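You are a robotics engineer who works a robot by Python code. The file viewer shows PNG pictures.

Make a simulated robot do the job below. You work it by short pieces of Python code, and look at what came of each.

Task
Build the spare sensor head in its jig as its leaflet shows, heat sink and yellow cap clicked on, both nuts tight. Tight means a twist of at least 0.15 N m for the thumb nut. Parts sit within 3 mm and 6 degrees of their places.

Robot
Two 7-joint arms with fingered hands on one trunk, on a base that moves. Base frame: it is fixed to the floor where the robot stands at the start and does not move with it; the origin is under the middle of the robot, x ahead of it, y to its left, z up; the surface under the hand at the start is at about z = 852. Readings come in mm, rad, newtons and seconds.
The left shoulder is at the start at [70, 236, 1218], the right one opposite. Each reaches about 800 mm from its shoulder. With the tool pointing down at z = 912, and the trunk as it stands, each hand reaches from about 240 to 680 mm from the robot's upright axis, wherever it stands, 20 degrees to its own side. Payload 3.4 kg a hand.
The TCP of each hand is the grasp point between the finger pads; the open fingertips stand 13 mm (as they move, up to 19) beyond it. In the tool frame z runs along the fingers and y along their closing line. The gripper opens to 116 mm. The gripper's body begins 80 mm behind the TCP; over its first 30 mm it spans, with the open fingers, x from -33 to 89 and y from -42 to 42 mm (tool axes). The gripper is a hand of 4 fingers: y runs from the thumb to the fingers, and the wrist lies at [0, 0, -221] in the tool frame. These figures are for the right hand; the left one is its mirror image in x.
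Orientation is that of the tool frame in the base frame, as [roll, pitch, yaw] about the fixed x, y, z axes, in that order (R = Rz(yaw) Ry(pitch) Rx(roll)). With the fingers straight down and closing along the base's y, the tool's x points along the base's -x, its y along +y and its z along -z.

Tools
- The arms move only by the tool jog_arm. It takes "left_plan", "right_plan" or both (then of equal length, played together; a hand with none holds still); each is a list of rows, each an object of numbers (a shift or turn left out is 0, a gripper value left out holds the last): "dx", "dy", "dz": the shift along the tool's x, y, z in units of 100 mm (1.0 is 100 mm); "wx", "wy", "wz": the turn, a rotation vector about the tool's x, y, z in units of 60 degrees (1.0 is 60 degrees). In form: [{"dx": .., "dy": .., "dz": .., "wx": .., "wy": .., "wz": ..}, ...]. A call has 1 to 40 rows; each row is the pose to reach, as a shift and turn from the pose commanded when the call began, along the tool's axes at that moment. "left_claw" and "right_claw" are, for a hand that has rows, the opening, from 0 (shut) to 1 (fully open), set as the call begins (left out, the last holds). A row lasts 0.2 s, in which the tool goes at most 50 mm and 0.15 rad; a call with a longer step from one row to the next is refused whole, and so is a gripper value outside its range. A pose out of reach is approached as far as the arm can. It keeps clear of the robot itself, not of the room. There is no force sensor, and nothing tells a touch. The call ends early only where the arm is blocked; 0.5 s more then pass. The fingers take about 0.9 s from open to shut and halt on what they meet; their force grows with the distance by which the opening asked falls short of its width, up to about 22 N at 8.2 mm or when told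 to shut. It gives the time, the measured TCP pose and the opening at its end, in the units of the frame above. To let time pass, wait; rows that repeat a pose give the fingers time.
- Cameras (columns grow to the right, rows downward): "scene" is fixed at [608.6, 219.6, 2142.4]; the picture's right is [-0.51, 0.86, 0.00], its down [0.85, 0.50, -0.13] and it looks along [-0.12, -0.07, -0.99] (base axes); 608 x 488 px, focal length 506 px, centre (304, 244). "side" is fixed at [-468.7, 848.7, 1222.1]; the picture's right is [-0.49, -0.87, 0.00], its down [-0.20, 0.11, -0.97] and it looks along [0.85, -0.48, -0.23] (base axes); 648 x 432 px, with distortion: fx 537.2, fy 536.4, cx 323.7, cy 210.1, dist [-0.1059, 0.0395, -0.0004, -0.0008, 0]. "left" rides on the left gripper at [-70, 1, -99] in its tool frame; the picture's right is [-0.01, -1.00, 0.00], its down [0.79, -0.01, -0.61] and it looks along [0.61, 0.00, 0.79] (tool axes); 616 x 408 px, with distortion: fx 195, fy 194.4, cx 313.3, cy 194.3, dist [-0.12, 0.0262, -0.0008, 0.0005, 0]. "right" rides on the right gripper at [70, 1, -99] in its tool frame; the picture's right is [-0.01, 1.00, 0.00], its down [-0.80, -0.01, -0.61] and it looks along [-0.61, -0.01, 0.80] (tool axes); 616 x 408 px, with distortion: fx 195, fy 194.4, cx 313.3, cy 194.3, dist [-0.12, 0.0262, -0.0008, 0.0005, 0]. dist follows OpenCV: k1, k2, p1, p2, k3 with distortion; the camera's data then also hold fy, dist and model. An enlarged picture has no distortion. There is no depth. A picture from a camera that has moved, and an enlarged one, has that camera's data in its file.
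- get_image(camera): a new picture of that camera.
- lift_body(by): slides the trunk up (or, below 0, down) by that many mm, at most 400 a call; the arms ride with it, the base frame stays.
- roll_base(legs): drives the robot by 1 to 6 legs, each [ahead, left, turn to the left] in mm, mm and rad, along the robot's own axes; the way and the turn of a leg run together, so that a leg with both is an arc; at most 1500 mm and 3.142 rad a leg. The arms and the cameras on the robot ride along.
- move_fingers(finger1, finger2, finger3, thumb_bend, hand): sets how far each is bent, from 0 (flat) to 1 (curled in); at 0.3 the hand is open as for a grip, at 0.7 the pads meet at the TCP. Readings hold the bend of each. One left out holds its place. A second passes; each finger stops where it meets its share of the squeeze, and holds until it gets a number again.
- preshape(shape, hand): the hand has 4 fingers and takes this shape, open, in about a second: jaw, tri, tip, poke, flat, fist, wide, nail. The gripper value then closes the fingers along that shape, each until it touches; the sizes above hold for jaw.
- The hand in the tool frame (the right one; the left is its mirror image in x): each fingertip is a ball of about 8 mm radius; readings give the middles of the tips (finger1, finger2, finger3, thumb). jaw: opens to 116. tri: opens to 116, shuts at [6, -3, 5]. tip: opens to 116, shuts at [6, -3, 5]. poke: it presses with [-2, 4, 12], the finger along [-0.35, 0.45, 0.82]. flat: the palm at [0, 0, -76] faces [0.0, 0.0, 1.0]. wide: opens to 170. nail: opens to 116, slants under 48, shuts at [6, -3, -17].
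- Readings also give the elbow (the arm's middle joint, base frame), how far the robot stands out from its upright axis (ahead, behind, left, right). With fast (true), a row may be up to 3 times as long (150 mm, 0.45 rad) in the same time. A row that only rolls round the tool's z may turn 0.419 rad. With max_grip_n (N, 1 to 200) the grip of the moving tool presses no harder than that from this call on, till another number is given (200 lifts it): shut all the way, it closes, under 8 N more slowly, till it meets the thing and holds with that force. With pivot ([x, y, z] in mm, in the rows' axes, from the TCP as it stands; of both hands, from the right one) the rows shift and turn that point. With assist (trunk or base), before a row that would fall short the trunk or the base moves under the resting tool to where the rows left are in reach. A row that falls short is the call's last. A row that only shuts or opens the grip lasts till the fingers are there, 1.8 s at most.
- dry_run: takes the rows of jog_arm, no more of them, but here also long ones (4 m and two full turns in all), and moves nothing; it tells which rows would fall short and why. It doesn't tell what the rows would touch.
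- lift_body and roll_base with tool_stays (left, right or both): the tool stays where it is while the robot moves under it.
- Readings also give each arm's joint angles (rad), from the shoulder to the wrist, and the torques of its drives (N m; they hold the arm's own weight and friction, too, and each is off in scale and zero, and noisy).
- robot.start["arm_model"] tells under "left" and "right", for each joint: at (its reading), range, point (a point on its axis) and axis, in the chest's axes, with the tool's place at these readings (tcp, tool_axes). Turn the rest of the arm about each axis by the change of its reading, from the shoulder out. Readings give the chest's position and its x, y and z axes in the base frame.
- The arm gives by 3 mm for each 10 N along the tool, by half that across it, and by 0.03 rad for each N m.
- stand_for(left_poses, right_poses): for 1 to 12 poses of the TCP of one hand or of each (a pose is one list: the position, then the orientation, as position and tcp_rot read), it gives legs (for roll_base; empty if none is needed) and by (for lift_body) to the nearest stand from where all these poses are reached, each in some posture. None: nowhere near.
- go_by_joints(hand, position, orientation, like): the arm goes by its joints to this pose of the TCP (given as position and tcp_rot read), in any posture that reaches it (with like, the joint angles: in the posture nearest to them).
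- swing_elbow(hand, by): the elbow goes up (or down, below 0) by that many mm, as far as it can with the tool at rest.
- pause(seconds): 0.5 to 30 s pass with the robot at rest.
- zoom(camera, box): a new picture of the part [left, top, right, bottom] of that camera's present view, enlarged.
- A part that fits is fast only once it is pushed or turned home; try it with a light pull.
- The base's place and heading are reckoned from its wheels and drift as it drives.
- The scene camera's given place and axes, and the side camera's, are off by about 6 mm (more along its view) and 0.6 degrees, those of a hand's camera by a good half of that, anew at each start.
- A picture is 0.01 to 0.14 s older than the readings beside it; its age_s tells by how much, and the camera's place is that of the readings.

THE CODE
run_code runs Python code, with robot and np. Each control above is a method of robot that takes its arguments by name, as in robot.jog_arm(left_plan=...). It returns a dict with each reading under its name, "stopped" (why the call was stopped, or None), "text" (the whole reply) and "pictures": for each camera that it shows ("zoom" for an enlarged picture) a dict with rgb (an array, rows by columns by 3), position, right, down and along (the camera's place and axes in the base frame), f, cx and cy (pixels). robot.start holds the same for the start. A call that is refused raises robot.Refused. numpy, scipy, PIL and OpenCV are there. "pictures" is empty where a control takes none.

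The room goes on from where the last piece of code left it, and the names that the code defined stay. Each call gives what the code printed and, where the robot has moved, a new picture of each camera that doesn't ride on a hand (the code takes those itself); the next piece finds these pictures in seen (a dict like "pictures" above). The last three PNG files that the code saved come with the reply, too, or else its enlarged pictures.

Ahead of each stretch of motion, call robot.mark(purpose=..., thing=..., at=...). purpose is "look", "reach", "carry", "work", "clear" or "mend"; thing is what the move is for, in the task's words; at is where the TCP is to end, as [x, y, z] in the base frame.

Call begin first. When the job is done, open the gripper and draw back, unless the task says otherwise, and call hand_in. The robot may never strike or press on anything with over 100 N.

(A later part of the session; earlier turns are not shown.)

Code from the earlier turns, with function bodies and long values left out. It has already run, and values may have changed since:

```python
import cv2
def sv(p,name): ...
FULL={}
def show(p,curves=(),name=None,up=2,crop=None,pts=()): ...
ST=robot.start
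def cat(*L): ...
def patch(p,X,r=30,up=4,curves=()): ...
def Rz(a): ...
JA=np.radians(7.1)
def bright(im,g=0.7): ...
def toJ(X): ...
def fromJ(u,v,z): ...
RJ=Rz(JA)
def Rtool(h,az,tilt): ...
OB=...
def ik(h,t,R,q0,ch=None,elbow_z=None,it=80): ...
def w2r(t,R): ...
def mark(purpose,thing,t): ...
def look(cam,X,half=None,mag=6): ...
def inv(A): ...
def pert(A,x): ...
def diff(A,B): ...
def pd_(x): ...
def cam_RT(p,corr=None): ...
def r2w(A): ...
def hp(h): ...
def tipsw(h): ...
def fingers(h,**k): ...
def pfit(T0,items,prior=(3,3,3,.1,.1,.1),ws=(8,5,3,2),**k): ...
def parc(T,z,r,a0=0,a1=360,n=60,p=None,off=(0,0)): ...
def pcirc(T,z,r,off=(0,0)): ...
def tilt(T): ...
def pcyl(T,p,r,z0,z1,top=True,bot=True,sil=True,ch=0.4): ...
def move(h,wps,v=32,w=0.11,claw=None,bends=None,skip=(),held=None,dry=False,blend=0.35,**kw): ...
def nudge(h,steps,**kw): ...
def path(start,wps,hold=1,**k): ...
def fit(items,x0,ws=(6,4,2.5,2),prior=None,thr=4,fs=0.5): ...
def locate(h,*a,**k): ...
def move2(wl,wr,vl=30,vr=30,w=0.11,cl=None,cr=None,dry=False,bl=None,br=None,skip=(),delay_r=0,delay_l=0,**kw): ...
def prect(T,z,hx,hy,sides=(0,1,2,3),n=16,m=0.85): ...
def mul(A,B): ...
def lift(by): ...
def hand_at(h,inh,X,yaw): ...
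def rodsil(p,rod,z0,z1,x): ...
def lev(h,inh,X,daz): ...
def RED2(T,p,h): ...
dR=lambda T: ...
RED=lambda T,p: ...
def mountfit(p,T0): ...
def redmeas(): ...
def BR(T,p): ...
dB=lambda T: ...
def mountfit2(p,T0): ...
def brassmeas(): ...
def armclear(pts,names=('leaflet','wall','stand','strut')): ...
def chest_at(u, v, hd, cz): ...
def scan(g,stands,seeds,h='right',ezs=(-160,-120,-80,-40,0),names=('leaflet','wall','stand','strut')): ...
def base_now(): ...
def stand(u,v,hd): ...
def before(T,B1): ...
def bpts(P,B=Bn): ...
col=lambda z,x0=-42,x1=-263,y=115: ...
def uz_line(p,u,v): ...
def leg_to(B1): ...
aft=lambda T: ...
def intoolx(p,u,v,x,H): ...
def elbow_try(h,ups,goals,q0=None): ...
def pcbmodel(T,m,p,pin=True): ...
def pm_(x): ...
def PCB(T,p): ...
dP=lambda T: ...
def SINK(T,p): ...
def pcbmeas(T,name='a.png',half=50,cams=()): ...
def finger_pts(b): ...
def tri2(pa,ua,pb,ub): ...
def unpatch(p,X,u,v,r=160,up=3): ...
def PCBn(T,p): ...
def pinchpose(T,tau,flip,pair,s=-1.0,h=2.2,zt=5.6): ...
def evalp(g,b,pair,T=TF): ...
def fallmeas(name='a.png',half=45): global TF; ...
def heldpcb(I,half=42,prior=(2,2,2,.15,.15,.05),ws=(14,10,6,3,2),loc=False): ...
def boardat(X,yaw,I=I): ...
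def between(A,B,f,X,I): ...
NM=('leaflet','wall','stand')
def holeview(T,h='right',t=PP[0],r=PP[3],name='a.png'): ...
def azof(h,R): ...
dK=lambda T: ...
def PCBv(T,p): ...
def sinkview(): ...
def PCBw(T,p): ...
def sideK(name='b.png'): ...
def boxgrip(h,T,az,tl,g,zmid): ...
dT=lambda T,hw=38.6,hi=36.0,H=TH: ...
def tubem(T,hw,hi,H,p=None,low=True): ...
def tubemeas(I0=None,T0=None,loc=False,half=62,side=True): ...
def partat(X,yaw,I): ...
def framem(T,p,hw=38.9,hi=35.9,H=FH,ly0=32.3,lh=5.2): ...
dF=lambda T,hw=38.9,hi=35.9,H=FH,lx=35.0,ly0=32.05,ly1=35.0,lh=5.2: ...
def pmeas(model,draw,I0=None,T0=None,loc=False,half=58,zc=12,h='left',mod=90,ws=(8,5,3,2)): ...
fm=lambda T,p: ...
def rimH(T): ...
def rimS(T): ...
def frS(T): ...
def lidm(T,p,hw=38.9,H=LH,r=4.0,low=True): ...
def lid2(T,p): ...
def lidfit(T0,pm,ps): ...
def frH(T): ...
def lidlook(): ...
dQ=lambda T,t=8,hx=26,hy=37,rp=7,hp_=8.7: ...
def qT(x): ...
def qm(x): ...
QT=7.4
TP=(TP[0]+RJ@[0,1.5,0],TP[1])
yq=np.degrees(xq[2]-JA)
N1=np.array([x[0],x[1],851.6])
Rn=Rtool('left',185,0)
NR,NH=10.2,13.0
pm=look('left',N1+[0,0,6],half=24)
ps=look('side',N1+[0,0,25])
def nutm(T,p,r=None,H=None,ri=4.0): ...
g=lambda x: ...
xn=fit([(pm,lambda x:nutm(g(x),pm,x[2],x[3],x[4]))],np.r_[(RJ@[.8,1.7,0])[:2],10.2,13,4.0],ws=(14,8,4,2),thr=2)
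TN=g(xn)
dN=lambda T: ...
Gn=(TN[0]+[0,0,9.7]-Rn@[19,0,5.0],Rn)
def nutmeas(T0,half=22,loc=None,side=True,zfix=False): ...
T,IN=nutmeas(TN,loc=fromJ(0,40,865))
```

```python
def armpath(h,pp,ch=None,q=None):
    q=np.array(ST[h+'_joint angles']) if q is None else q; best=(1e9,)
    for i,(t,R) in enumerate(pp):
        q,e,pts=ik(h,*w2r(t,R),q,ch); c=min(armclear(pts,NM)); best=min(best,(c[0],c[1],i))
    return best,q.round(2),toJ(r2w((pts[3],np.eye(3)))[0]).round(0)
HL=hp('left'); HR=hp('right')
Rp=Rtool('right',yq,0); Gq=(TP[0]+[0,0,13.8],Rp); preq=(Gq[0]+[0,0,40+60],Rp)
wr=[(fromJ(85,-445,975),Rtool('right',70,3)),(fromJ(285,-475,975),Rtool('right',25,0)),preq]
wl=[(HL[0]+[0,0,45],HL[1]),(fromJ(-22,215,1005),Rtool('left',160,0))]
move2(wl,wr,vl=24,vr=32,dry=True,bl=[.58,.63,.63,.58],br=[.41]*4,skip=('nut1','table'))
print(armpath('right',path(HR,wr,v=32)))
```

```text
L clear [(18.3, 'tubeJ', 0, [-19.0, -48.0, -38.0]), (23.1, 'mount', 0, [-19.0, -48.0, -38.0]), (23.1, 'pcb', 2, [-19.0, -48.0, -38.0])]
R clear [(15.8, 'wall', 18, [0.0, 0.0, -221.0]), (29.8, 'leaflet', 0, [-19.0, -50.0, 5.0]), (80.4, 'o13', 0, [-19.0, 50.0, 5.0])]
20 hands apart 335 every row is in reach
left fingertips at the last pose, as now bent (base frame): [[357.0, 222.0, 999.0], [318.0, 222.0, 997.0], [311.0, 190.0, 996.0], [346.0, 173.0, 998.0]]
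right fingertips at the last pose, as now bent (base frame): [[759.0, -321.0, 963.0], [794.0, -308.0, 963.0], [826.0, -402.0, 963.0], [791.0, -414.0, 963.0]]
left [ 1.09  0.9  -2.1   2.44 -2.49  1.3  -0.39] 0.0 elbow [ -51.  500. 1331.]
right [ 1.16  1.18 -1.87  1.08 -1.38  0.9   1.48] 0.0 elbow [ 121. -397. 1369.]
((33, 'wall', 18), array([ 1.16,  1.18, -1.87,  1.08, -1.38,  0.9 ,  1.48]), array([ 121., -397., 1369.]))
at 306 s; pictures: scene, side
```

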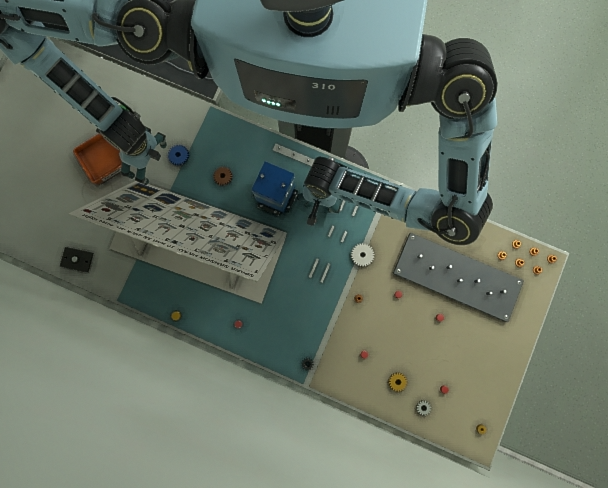

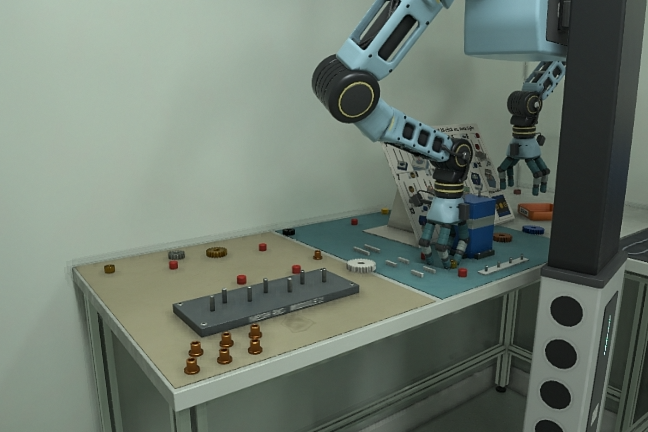

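```python
wl=[(HL[0]+[0,0,45],HL[1]),(fromJ(-12,212,972),Rtool('left',160,0))]
mark('reach','black top plate',Gq[0])
move2(wl,wr,vl=20,vr=32); del OB['nut1']
T,IN=nutmeas(mul(hp('left'),IN))
pm=look('right',TP[0],half=60); show(pm,dQ(TP,QT),name='b.png'); sv(bright(cv2.resize(FULL['right']['rgb'],None,fx=2,fy=2)),'c.png')
```

```text
left 20 rows t=310.7 at [-12.1  214.3  970.04] err [-0.12  1.23 -0.92] mm [-0.06 -0.16  0.29] deg grip 35.9 elbow [ -43.  493. 1312.] chest 1431.0 q [ 1.03  0.83 -2.11  2.32 -2.54  1.23 -0.39]
right 20 rows t=310.7 at [ 363.59 -398.75  966.31] err [1.41 1.79 0.24] mm [ 0.1  -0.02 -0.04] deg grip 83.6 elbow [ 116. -398. 1372.] chest 1431.0 q [ 1.13  1.2  -1.81  1.11 -1.41  0.92  1.49]
[(106, 114, 0.27)] [-29.69 220.59 954.15] tilt [ 0.07 -0.03] in tool [18.73 -0.01 15.84] torq [5.7, 1.76, 2.76, 3.37, 0.02, -0.04, -0.07] 
 tips [[18.7, 15.5, 6.1], [18.9, -16.0, 5.6]]
at 311 s; pictures: scene, side, a.png, b.png, c.png
```

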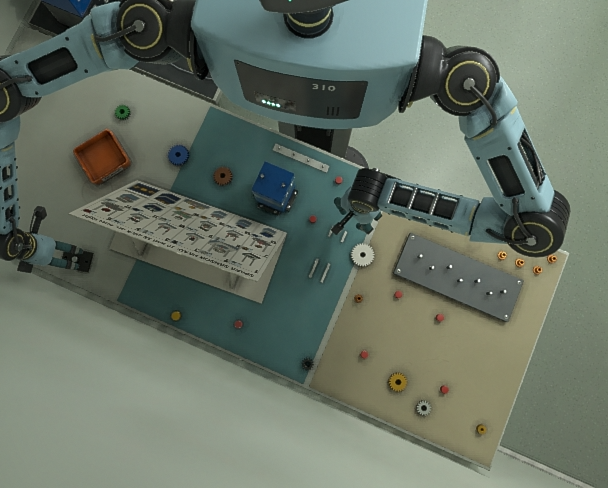

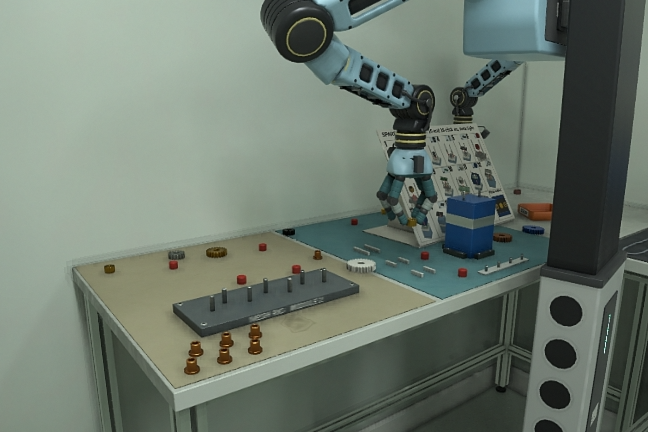

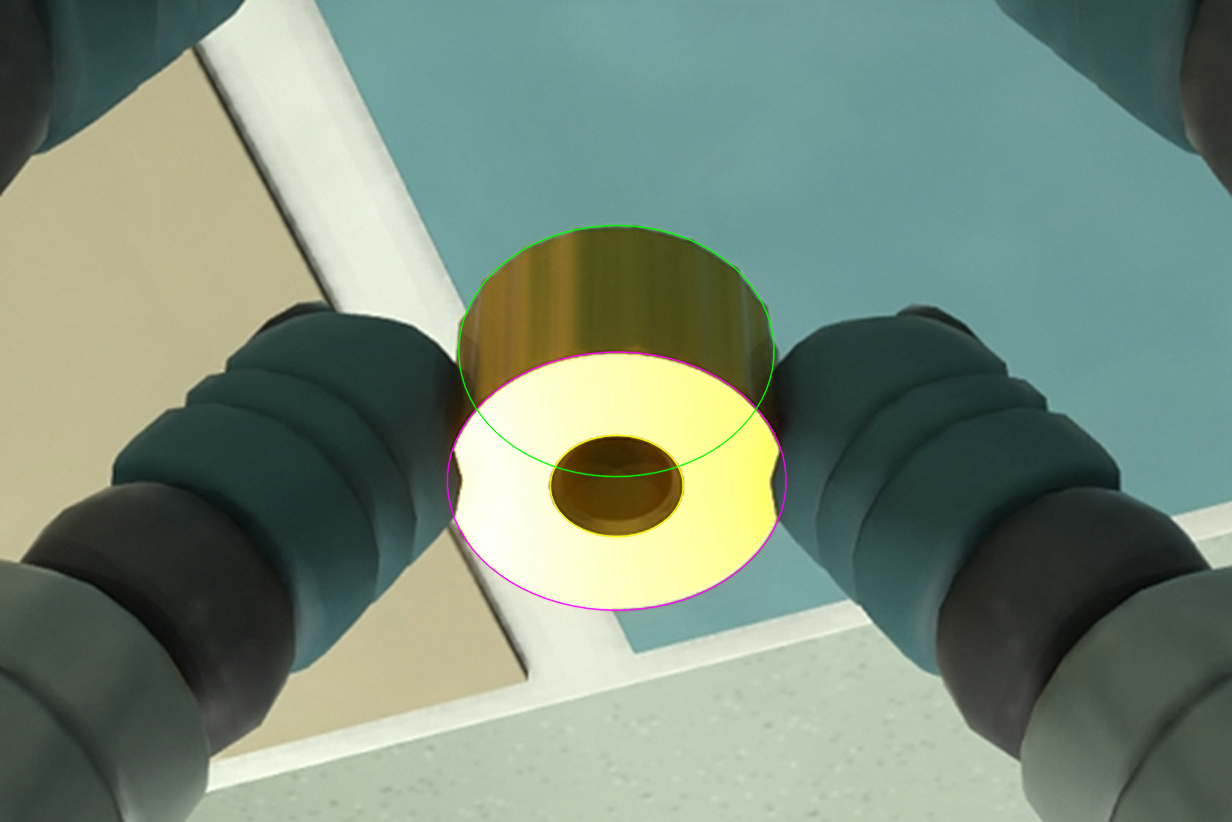

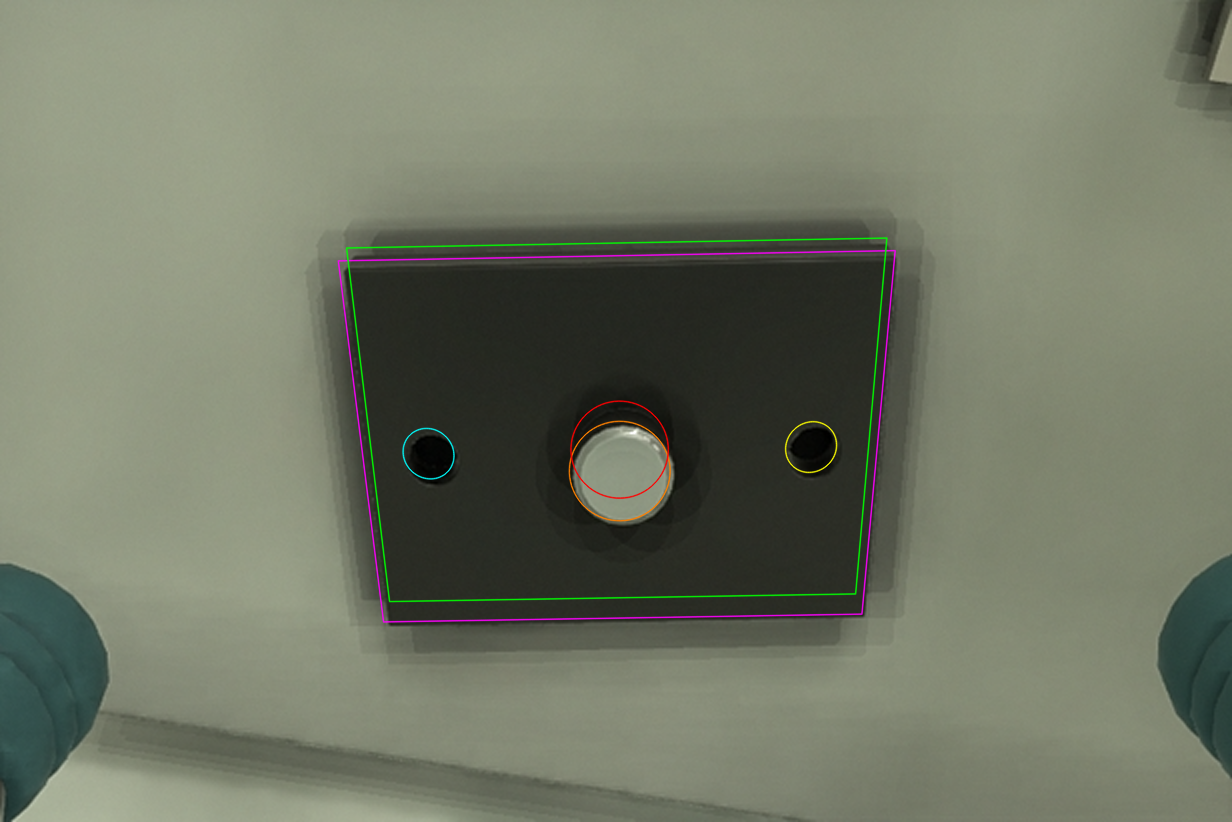

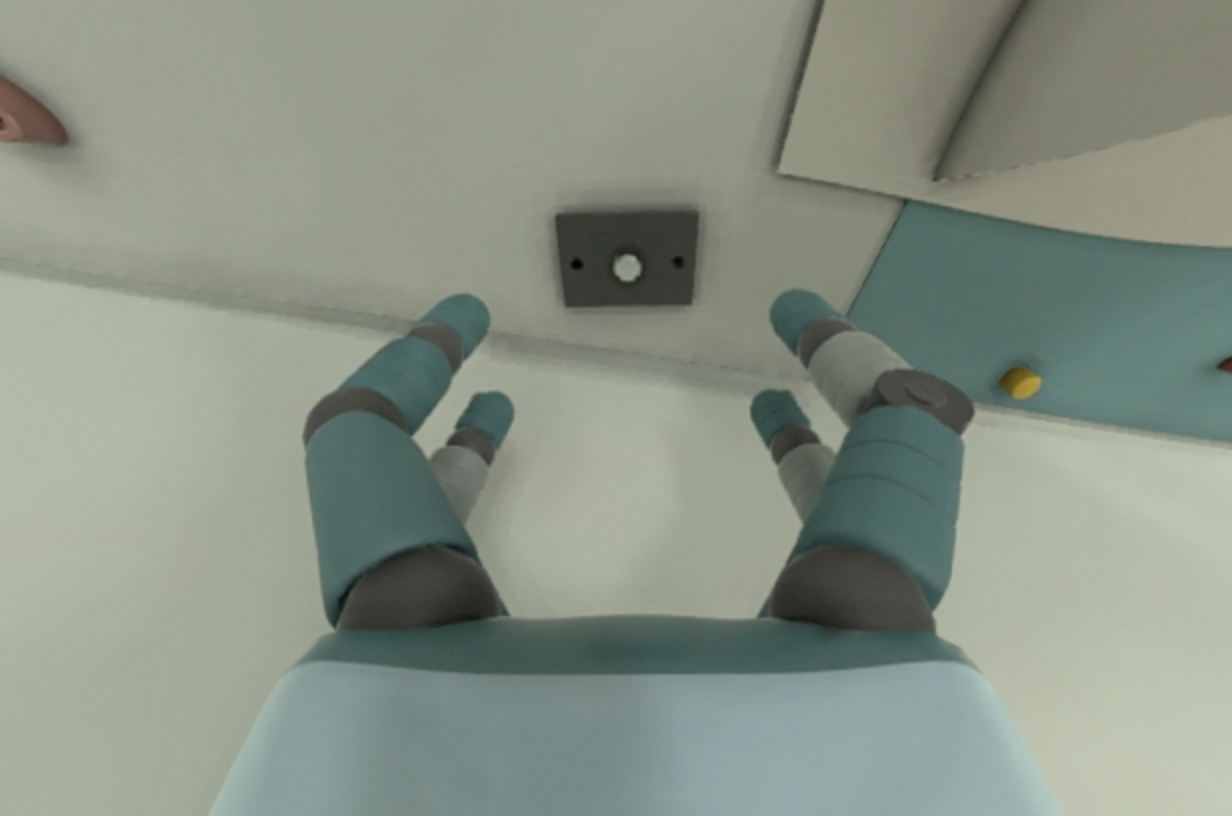

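```python
lift(-60)
H=hp('right'); print(toJ(H[0]),toJ(ST['right_elbow']))
pm=look('right',TP[0]+[0,0,4],half=42)
def qm2(T,p,t=QT,hx_=26.0,hy_=36.9,hp_=8.1,rp_=7.0,rh=3.7):
    if p['cam']=='side': return cat(prect(T,t,hx_,hy_,n=16),prect(T,0,hx_,hy_,n=16))
    o=T[1].T@(cam_RT(p)[1]-T[0]); near=0 if o[0]>0 else 2
    return cat(prect(T,t,hx_,hy_,n=24),prect(T,0,hx_,hy_,sides=(near,),n=24),parc(T,t,rh,off=(0,27.5),n=20),parc(T,t,rh,off=(0,-27.5),n=20),parc(T,t+hp_,rp_,n=40))
T0=(TP[0]+TP[1]@[.6,.3,0],TP[1]); g=lambda x:pert(T0,np.r_[x[:3],0,0,x[3]])
x=fit([(pm,lambda x:qm2(g(x),pm,*x[4:]))],np.r_[0,0,0,0,7.4,26,36.9,8.1,7,3.7],ws=(8,5,3,2),thr=1.5,prior=(4,4,3,.1,1,1,1,1,1,1)); TP2=g(x); print(fit.info,toJ(TP2[0]),np.degrees(np.arctan2(TP2[1][1,0],TP2[1][0,0])-JA),x[4:])
im=show(pm,dQ(TP2,*x[[4,5,6,8,7]])).astype(float); sv(np.clip((im/255)**0.55*300,0,255).astype(np.uint8),'a.png')
im=show(pm,[]).astype(float); sv(np.clip((im/255)**0.55*300,0,255).astype(np.uint8),'b.png'); xq2=x
```

```text
chest 1369.6 t 311.9
[ 362.33 -399.27  906.65] [ 116.75 -397.98 1309.4 ]
[(187, 200, 0.23)] [ 363.91 -399.11  848.36] 11.812653952453733 [ 8.97 25.57 36.8   8.03  7.    3.55]
at 312 s; pictures: scene, side, a.png, b.png
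```

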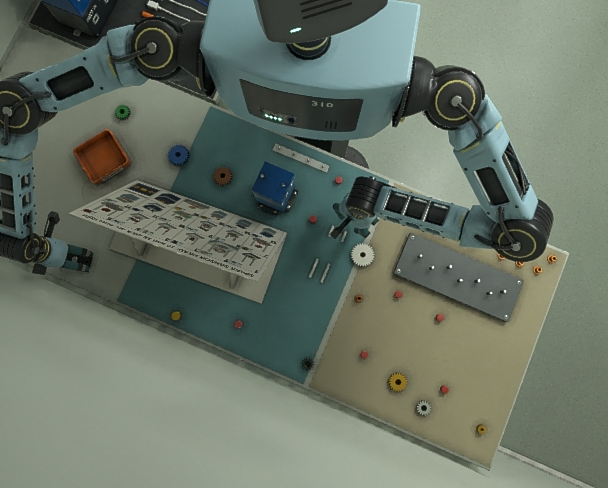

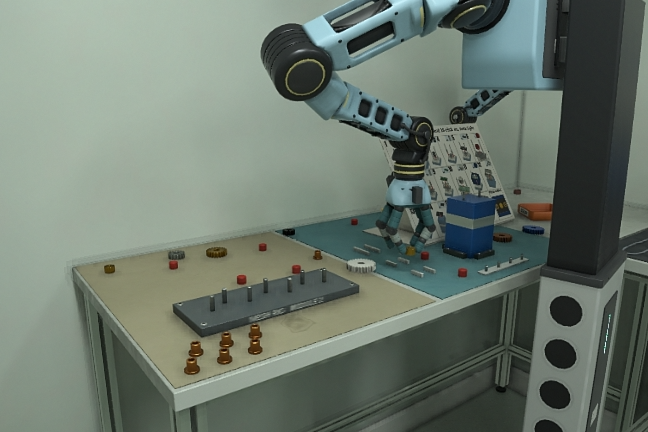

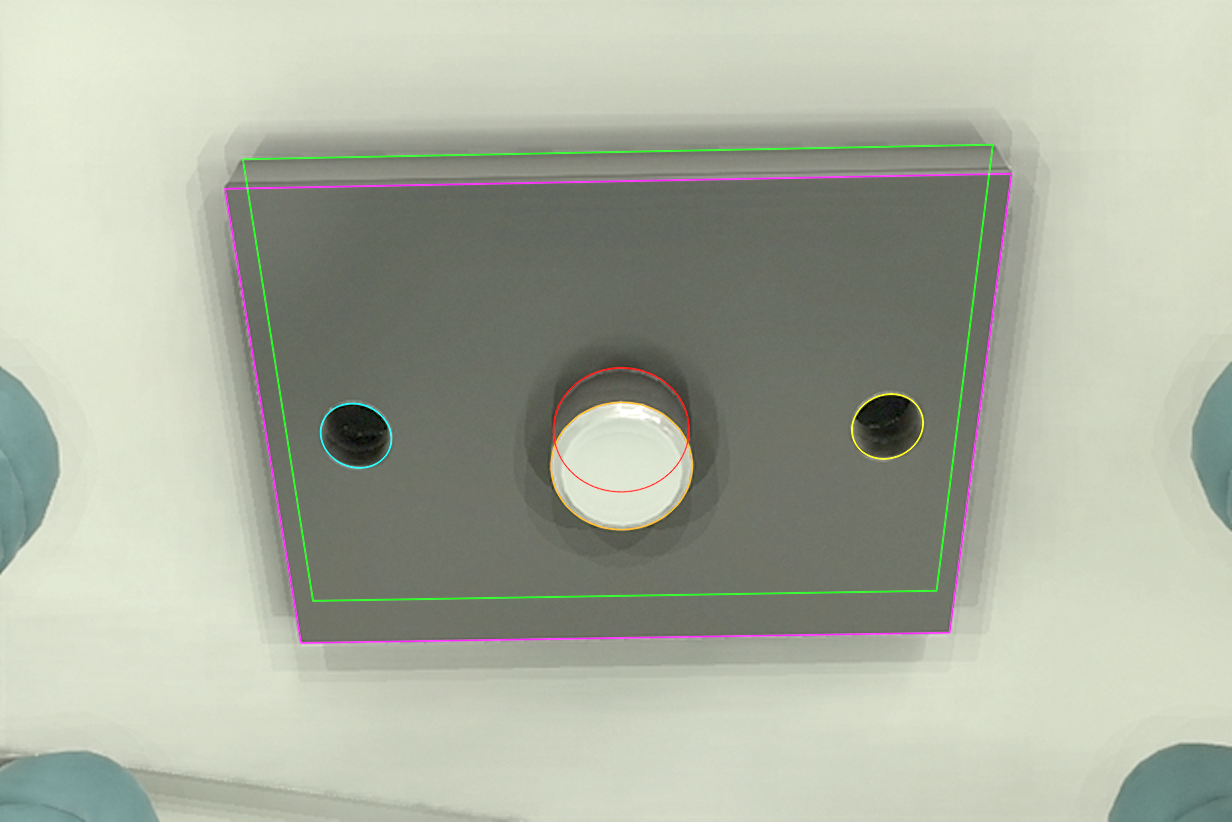

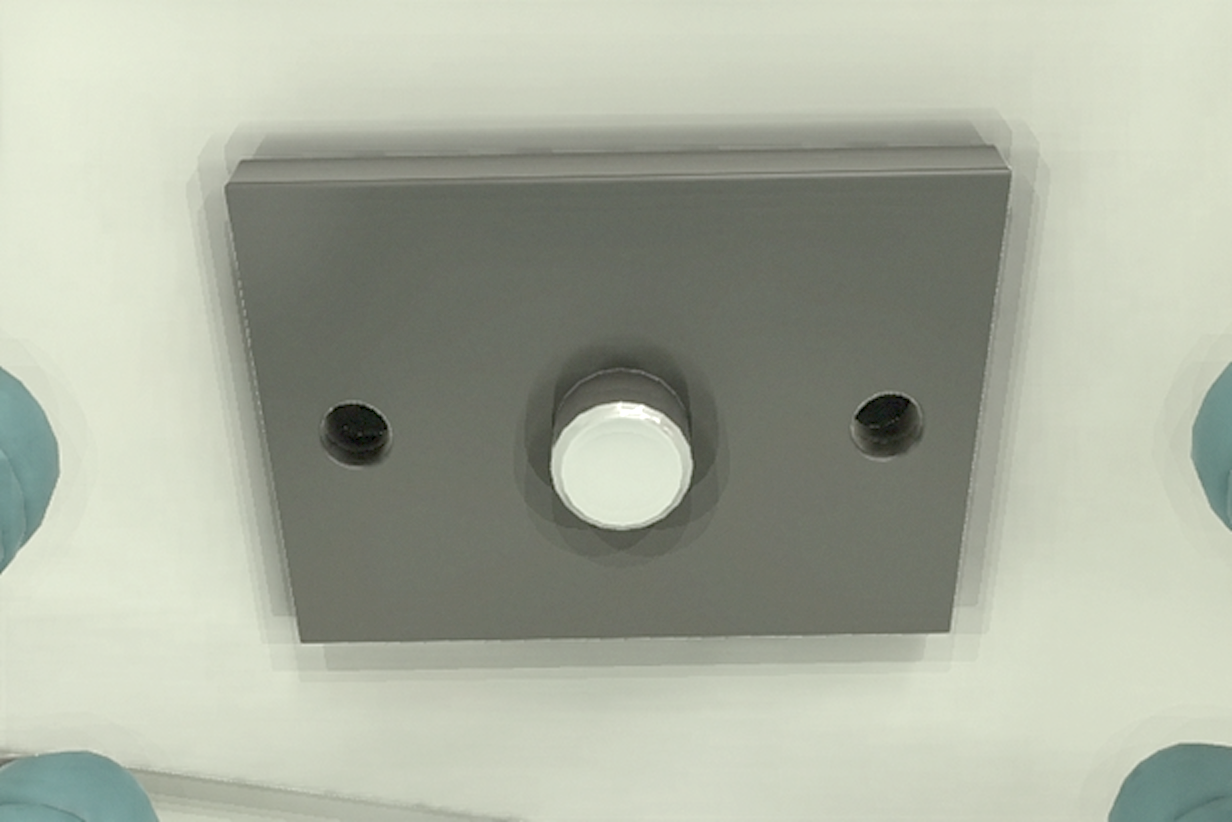

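```python
TP=(np.r_[TP2[0][:2],849.95],TP2[1]); yq=np.degrees(np.arctan2(TP[1][1,0],TP[1][0,0])-JA)
Rp=Rtool('right',yq,0); Gq=(TP[0]+[0,0,8.3+5.0+0.6],Rp)
print(armpath('right',path(hp('right'),[Gq],v=16)), ST['right_fingertips'])
move('right',[Gq],v=16)
qm=lambda T,p:qm2(T,p,7.4,25.8,36.8,8.05,7.0,3.6); dq=lambda T:dQ(T,7.4,25.8,36.8,7.0,8.05)
def qmeas(T0,loc=False,half=52,side=False):
    if loc: locate('right',look('right',fromJ(0,0,865),half=75))
    H=hp('right'); pm=look('right',T0[0]+[0,0,4],half=half)
    T=pfit(T0,[(pm,lambda T:qm(T,pm))],prior=(3,3,3,.1,.1,.1),ws=(10,6,3,2),thr=1.5); I=mul(inv(H),T)
    print(fit.info,toJ(T[0]),'tilt',tilt(T),'yaw %.2f'%((np.degrees(np.arctan2(T[1][1,0],T[1][0,0])-JA)+90)%180-90),'in tool',I[0].round(2),'torq',ST['right_joint torques'],'\n tips in plate',((tipsw('right')-T[0])@T[1]).round(1).tolist())
    im=show(pm,dq(T)).astype(float); sv(np.clip((im/255)**0.6*290,0,255).astype(np.uint8),'a.png'); qmeas.P=pm
    if side: sv(bright(patch(look('side',T[0]),T[0],r=160,up=4,curves=dq(T)[:2])[250:1050]),'b.png')
    return T,I
T,IQ=qmeas(TP)
```

```text
((22, 'leaflet', 5), array([ 1.02,  1.07, -1.8 ,  0.93, -1.32,  0.84,  1.4 ]), array([ 132., -379., 1282.])) [[19.5, 49.0, 4.6], [-18.7, 50.0, 5.1], [-18.8, -48.2, 5.1], [18.0, -50.0, 6.0]]
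right 7 rows t=313.5 at [ 364.94 -397.06  862.87] err [ 0.4   2.16 -0.76] mm [ 0.09  0.06 -0.31] deg grip 83.6 elbow [ 129. -376. 1284.] chest 1370.0 q [ 1.01  1.07 -1.79  0.92 -1.32  0.85  1.4 ]
[(184, 200, 0.41)] [ 364.56 -397.47  849.38] tilt [0.45 0.2 ] yaw 11.65 in tool [ 0.44 -0.35 13.5 ] torq [8.43, 6.0, 3.38, -0.96, -0.2, 0.0, -0.05] 
 tips in plate [[-18.9, 49.4, 9.0], [19.3, 50.2, 8.7], [19.0, -48.0, 8.3], [-17.8, -49.6, 7.2]]
at 313 s; pictures: scene, side, a.png
```

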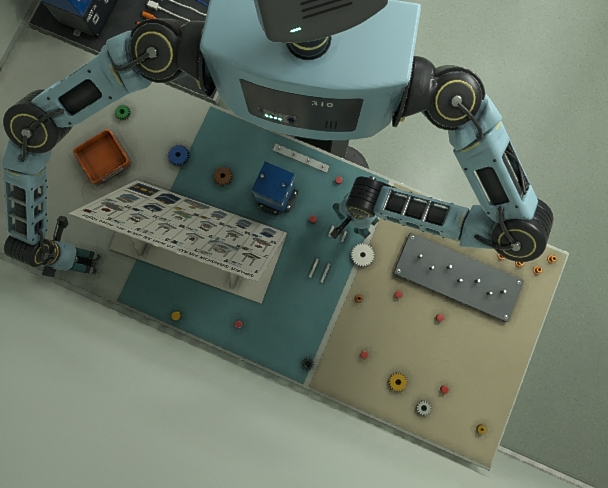

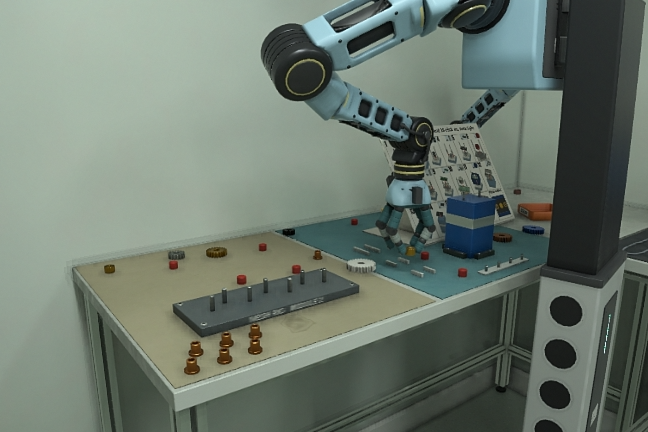

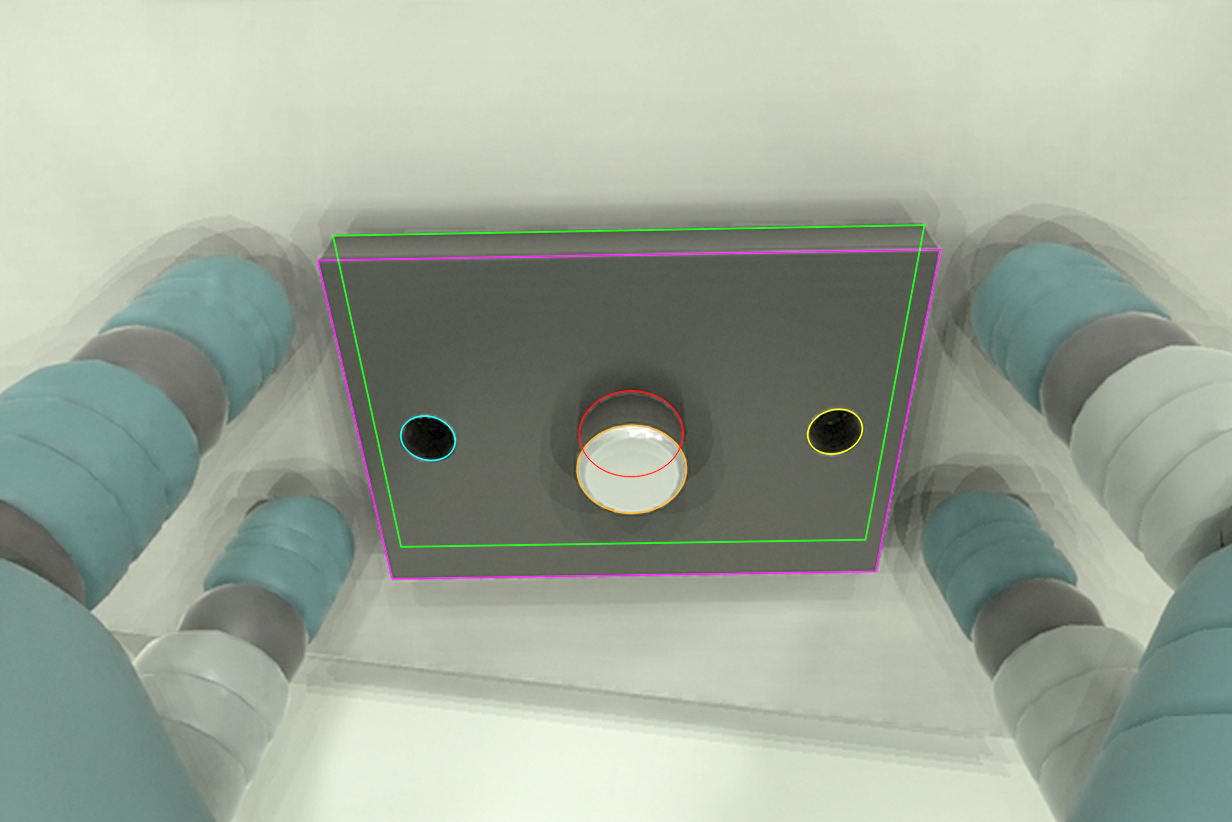

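```python
tq0=np.array(ST['right_joint torques'])
nudge('right',[[0,0,-1.5],[0,0,-2.8]])
T,IQ=qmeas(T); print(np.array(ST['right_joint torques'])-tq0)
fingers('right',finger1=0.56,finger2=0.56,finger3=0.56,thumb_bend=0.56)
T,IQ=qmeas(T); print(np.array(ST['right_joint torques'])-tq0)
```

```text
right 2 rows t=314.4 at [ 366.3  -398.29  861.31] err [1.79 0.34 0.83] mm [-0.02 -0.07 -0.06] deg grip 83.6 elbow [ 131. -374. 1284.] chest 1371.0 q [ 1.    1.06 -1.78  0.9  -1.32  0.84  1.38]
[(184, 200, 0.4)] [ 365.37 -399.37  849.44] tilt [0.53 0.18] yaw 11.63 in tool [ 1.13 -0.88 11.87] torq [6.46, 5.16, 2.49, -0.39, -0.12, 0.18, -0.17] 
 tips in plate [[-18.5, 49.9, 7.2], [19.7, 50.9, 7.1], [19.4, -50.2, 6.7], [-16.9, -49.1, 5.6]]
[-1.97 -0.84 -0.89  0.57  0.08  0.18 -0.12]
t 315.8 bend [0.42, 0.43, 0.45, 0.51] tips [[19.5, 49.0, 4.6], [-19.1, 46.5, 5.7], [-19.1, -45.1, 5.7], [18.6, -36.1, 5.3]] w 70.1
[(113, 200, 0.4)] [ 363.39 -399.26  852.54] tilt [ 2.56 -0.05] yaw 8.28 in tool [ 3.15  1.02 10.1 ] torq [7.24, 4.79, 2.21, 0.85, 0.17, 0.09, -0.05] 
 tips in plate [[-19.5, 46.9, 4.2], [19.2, 46.8, 4.9], [24.8, -44.6, 5.9], [-13.4, -38.0, 4.5]]
[-1.19 -1.21 -1.17  1.81  0.37  0.09  0.  ]
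at 316 s; pictures: scene, side, a.png
```

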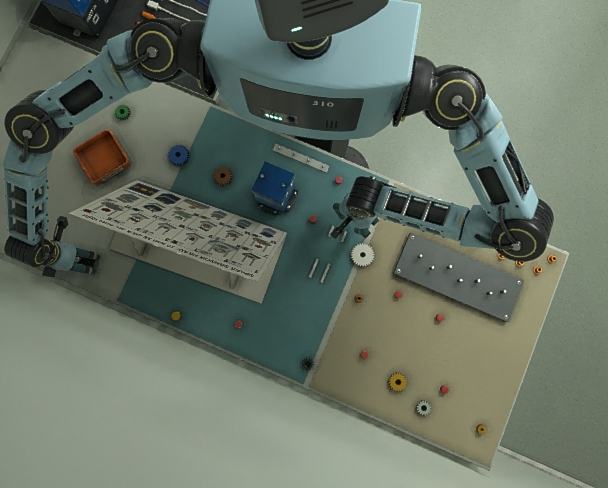

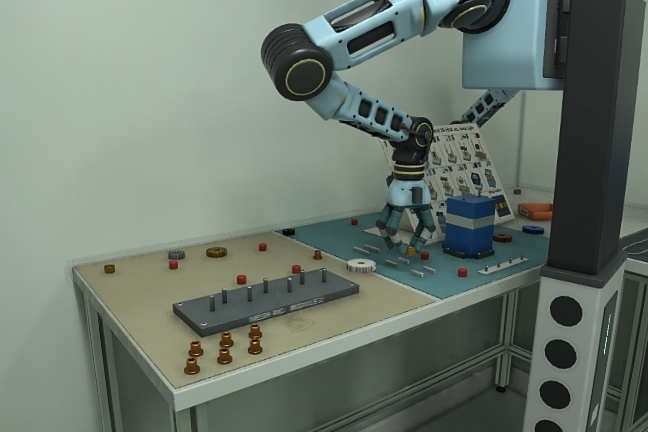

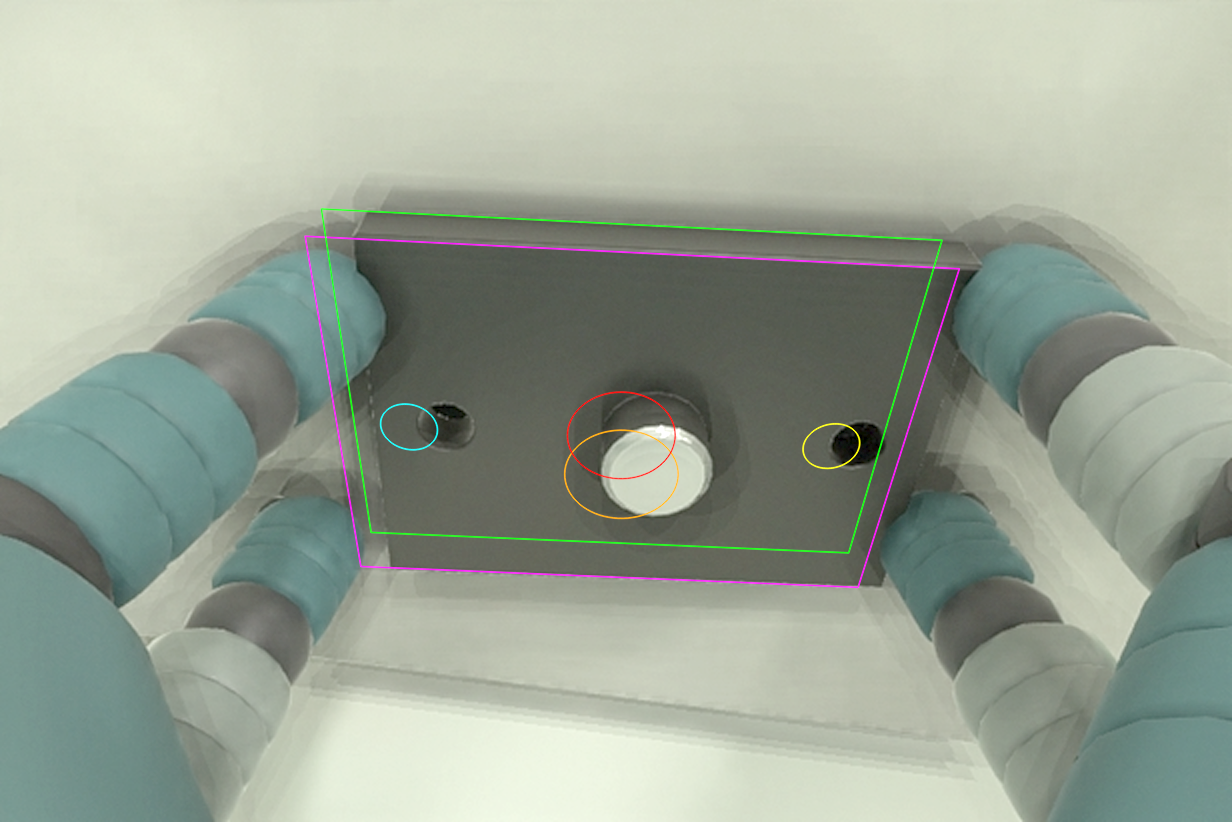

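```python
T0=(TP[0]+TP[1]@[0,3.2,-.5],Rz(np.radians(-3.4))@TP[1]); T0=(T0[0]+(hp('right')[0]-Gq[0])*[1,1,0],T0[1])
T,IQ=qmeas(T0); print(ST['right_bend'],ST['right_fingertips'])
```

```text
[(173, 200, 0.46)] [ 364.17 -394.76  850.31] tilt [0.45 0.48] yaw 7.91 in tool [ 1.47  5.27 12.33] torq [7.24, 4.79, 2.21, 0.85, 0.17, 0.09, -0.05] 
 tips in plate [[-21.0, 42.4, 7.7], [17.6, 42.5, 7.1], [23.9, -48.9, 6.6], [-14.4, -42.5, 6.6]]
[0.42, 0.43, 0.45, 0.51] [[19.5, 49.0, 4.6], [-19.1, 46.5, 5.7], [-19.1, -45.1, 5.7], [18.6, -36.1, 5.3]]
at 316 s; pictures: a.png
```

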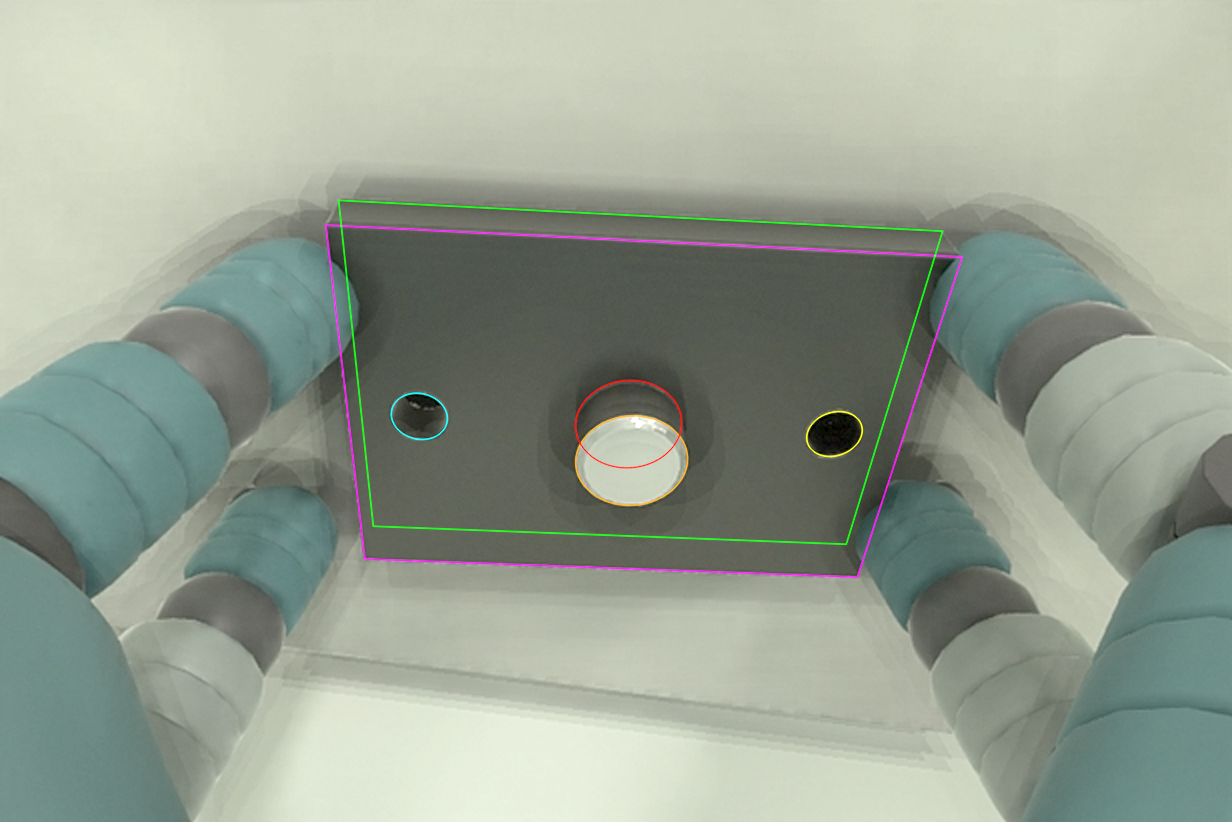

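```python
mark('carry','black top plate',fromJ(0,0,990))
nudge('right',[[0,0,1.5],[0,0,3.5],[0,0,6],[0,0,8],[0,0,8]])
print(ST['right_bend'],ST['right_fingertips'])
T,IQ=qmeas(mul(hp('right'),IQ))
```

```text
right 5 rows t=317.5 at [ 364.46 -397.2   867.16] err [-0.84  1.07 -1.66] mm [0.1  0.03 0.11] deg grip 70.0 elbow [ 127. -380. 1283.] chest 1371.5 q [ 1.02  1.09 -1.79  0.95 -1.33  0.85  1.4 ]
[0.4, 0.42, 0.5, 0.52] [[18.9, 50.8, 4.3], [-19.2, 47.9, 5.9], [-18.3, -36.9, 6.1], [18.4, -34.0, 5.1]]
[(171, 200, 0.42)] [ 361.73 -390.6   854.04] tilt [1.58 1.35] yaw 8.15 in tool [ 1.33  6.98 13.14] torq [9.69, 7.04, 3.65, -0.77, -0.24, 0.14, -0.04] 
 tips in plate [[-20.6, 42.4, 9.2], [17.6, 42.0, 8.7], [22.2, -42.7, 6.8], [-14.6, -42.2, 6.7]]
at 318 s; pictures: scene, side, a.png
```

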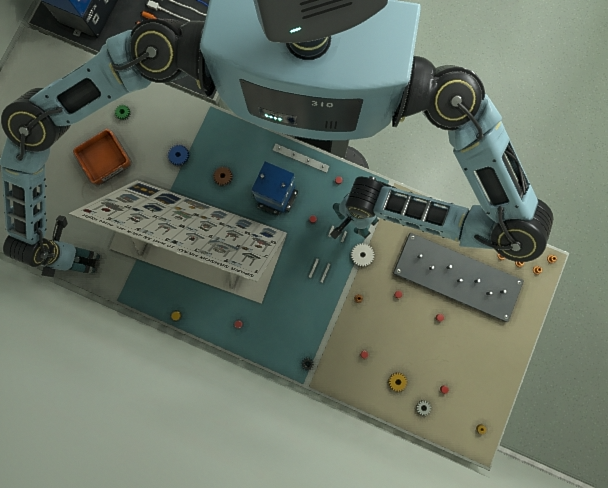

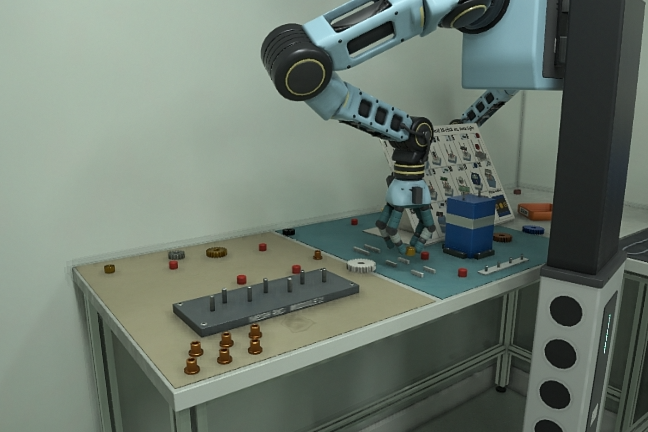

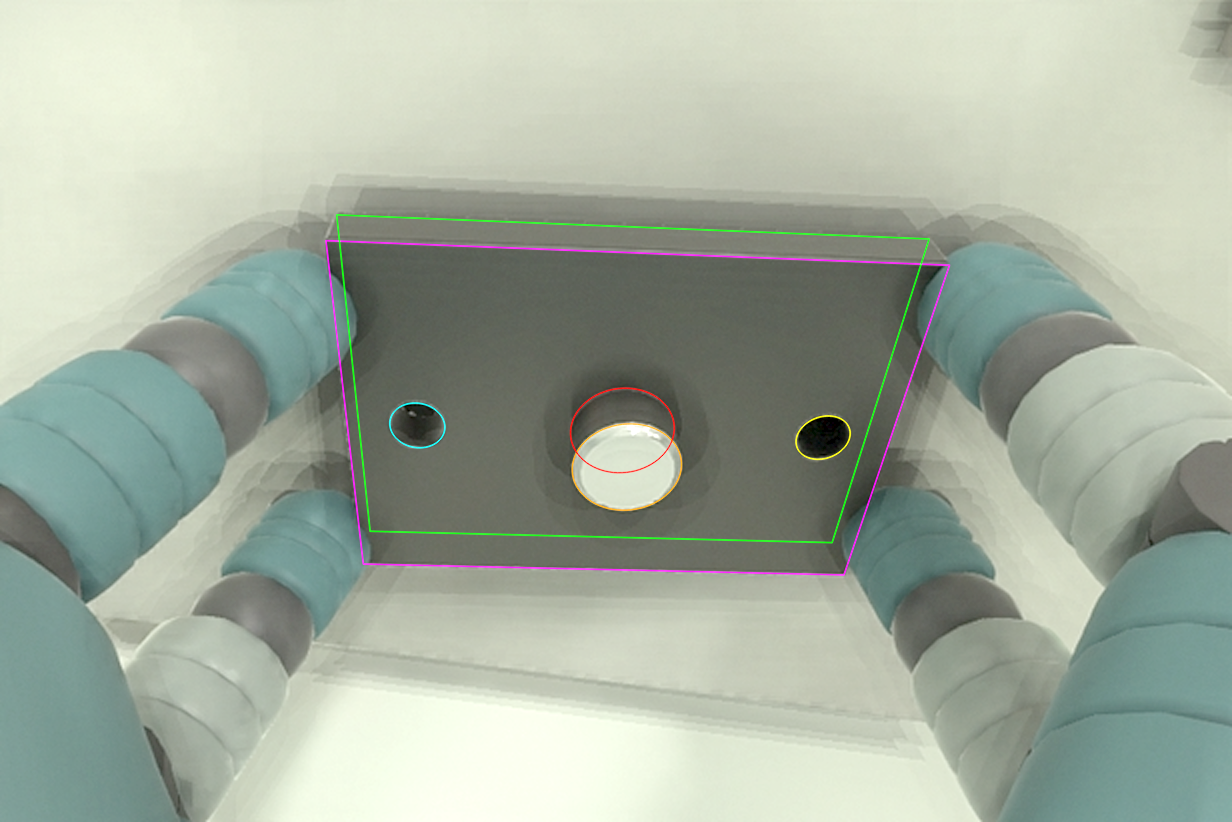

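```python
H=hp('right'); IQ1=IQ
move('right',[(H[0]+RJ@[-40,-48,4],H[1])],v=14)
print(ST['right_bend'],ST['right_fingertips'])
T,IQ=qmeas(mul(hp('right'),IQ)); print(pd_(diff(IQ,IQ1)))
```

```text
right 9 rows t=319.6 at [ 324.62 -446.62  872.26] err [-0.21 -0.74  0.07] mm [ 0.04 -0.03  0.05] deg grip 69.6 elbow [  98. -407. 1302.] chest 1371.5 q [ 0.97  1.24 -1.78  1.04 -1.3   0.81  1.32]
[0.4, 0.42, 0.5, 0.52] [[18.9, 50.8, 4.3], [-19.2, 47.9, 5.9], [-18.3, -36.9, 6.1], [18.4, -34.0, 5.1]]
[(163, 200, 0.42)] [ 321.71 -440.    859.16] tilt [1.66 1.59] yaw 8.07 in tool [ 1.51  7.05 13.11] torq [8.0, 7.96, 3.38, -0.9, -0.24, 0.12, -0.02] 
 tips in plate [[-20.5, 42.3, 9.2], [17.8, 41.9, 8.9], [22.4, -42.8, 6.7], [-14.4, -42.2, 6.4]]
[ 0.18  0.07 -0.03] mm [0.19 0.16 0.04] deg
at 320 s; pictures: scene, side, a.png
```

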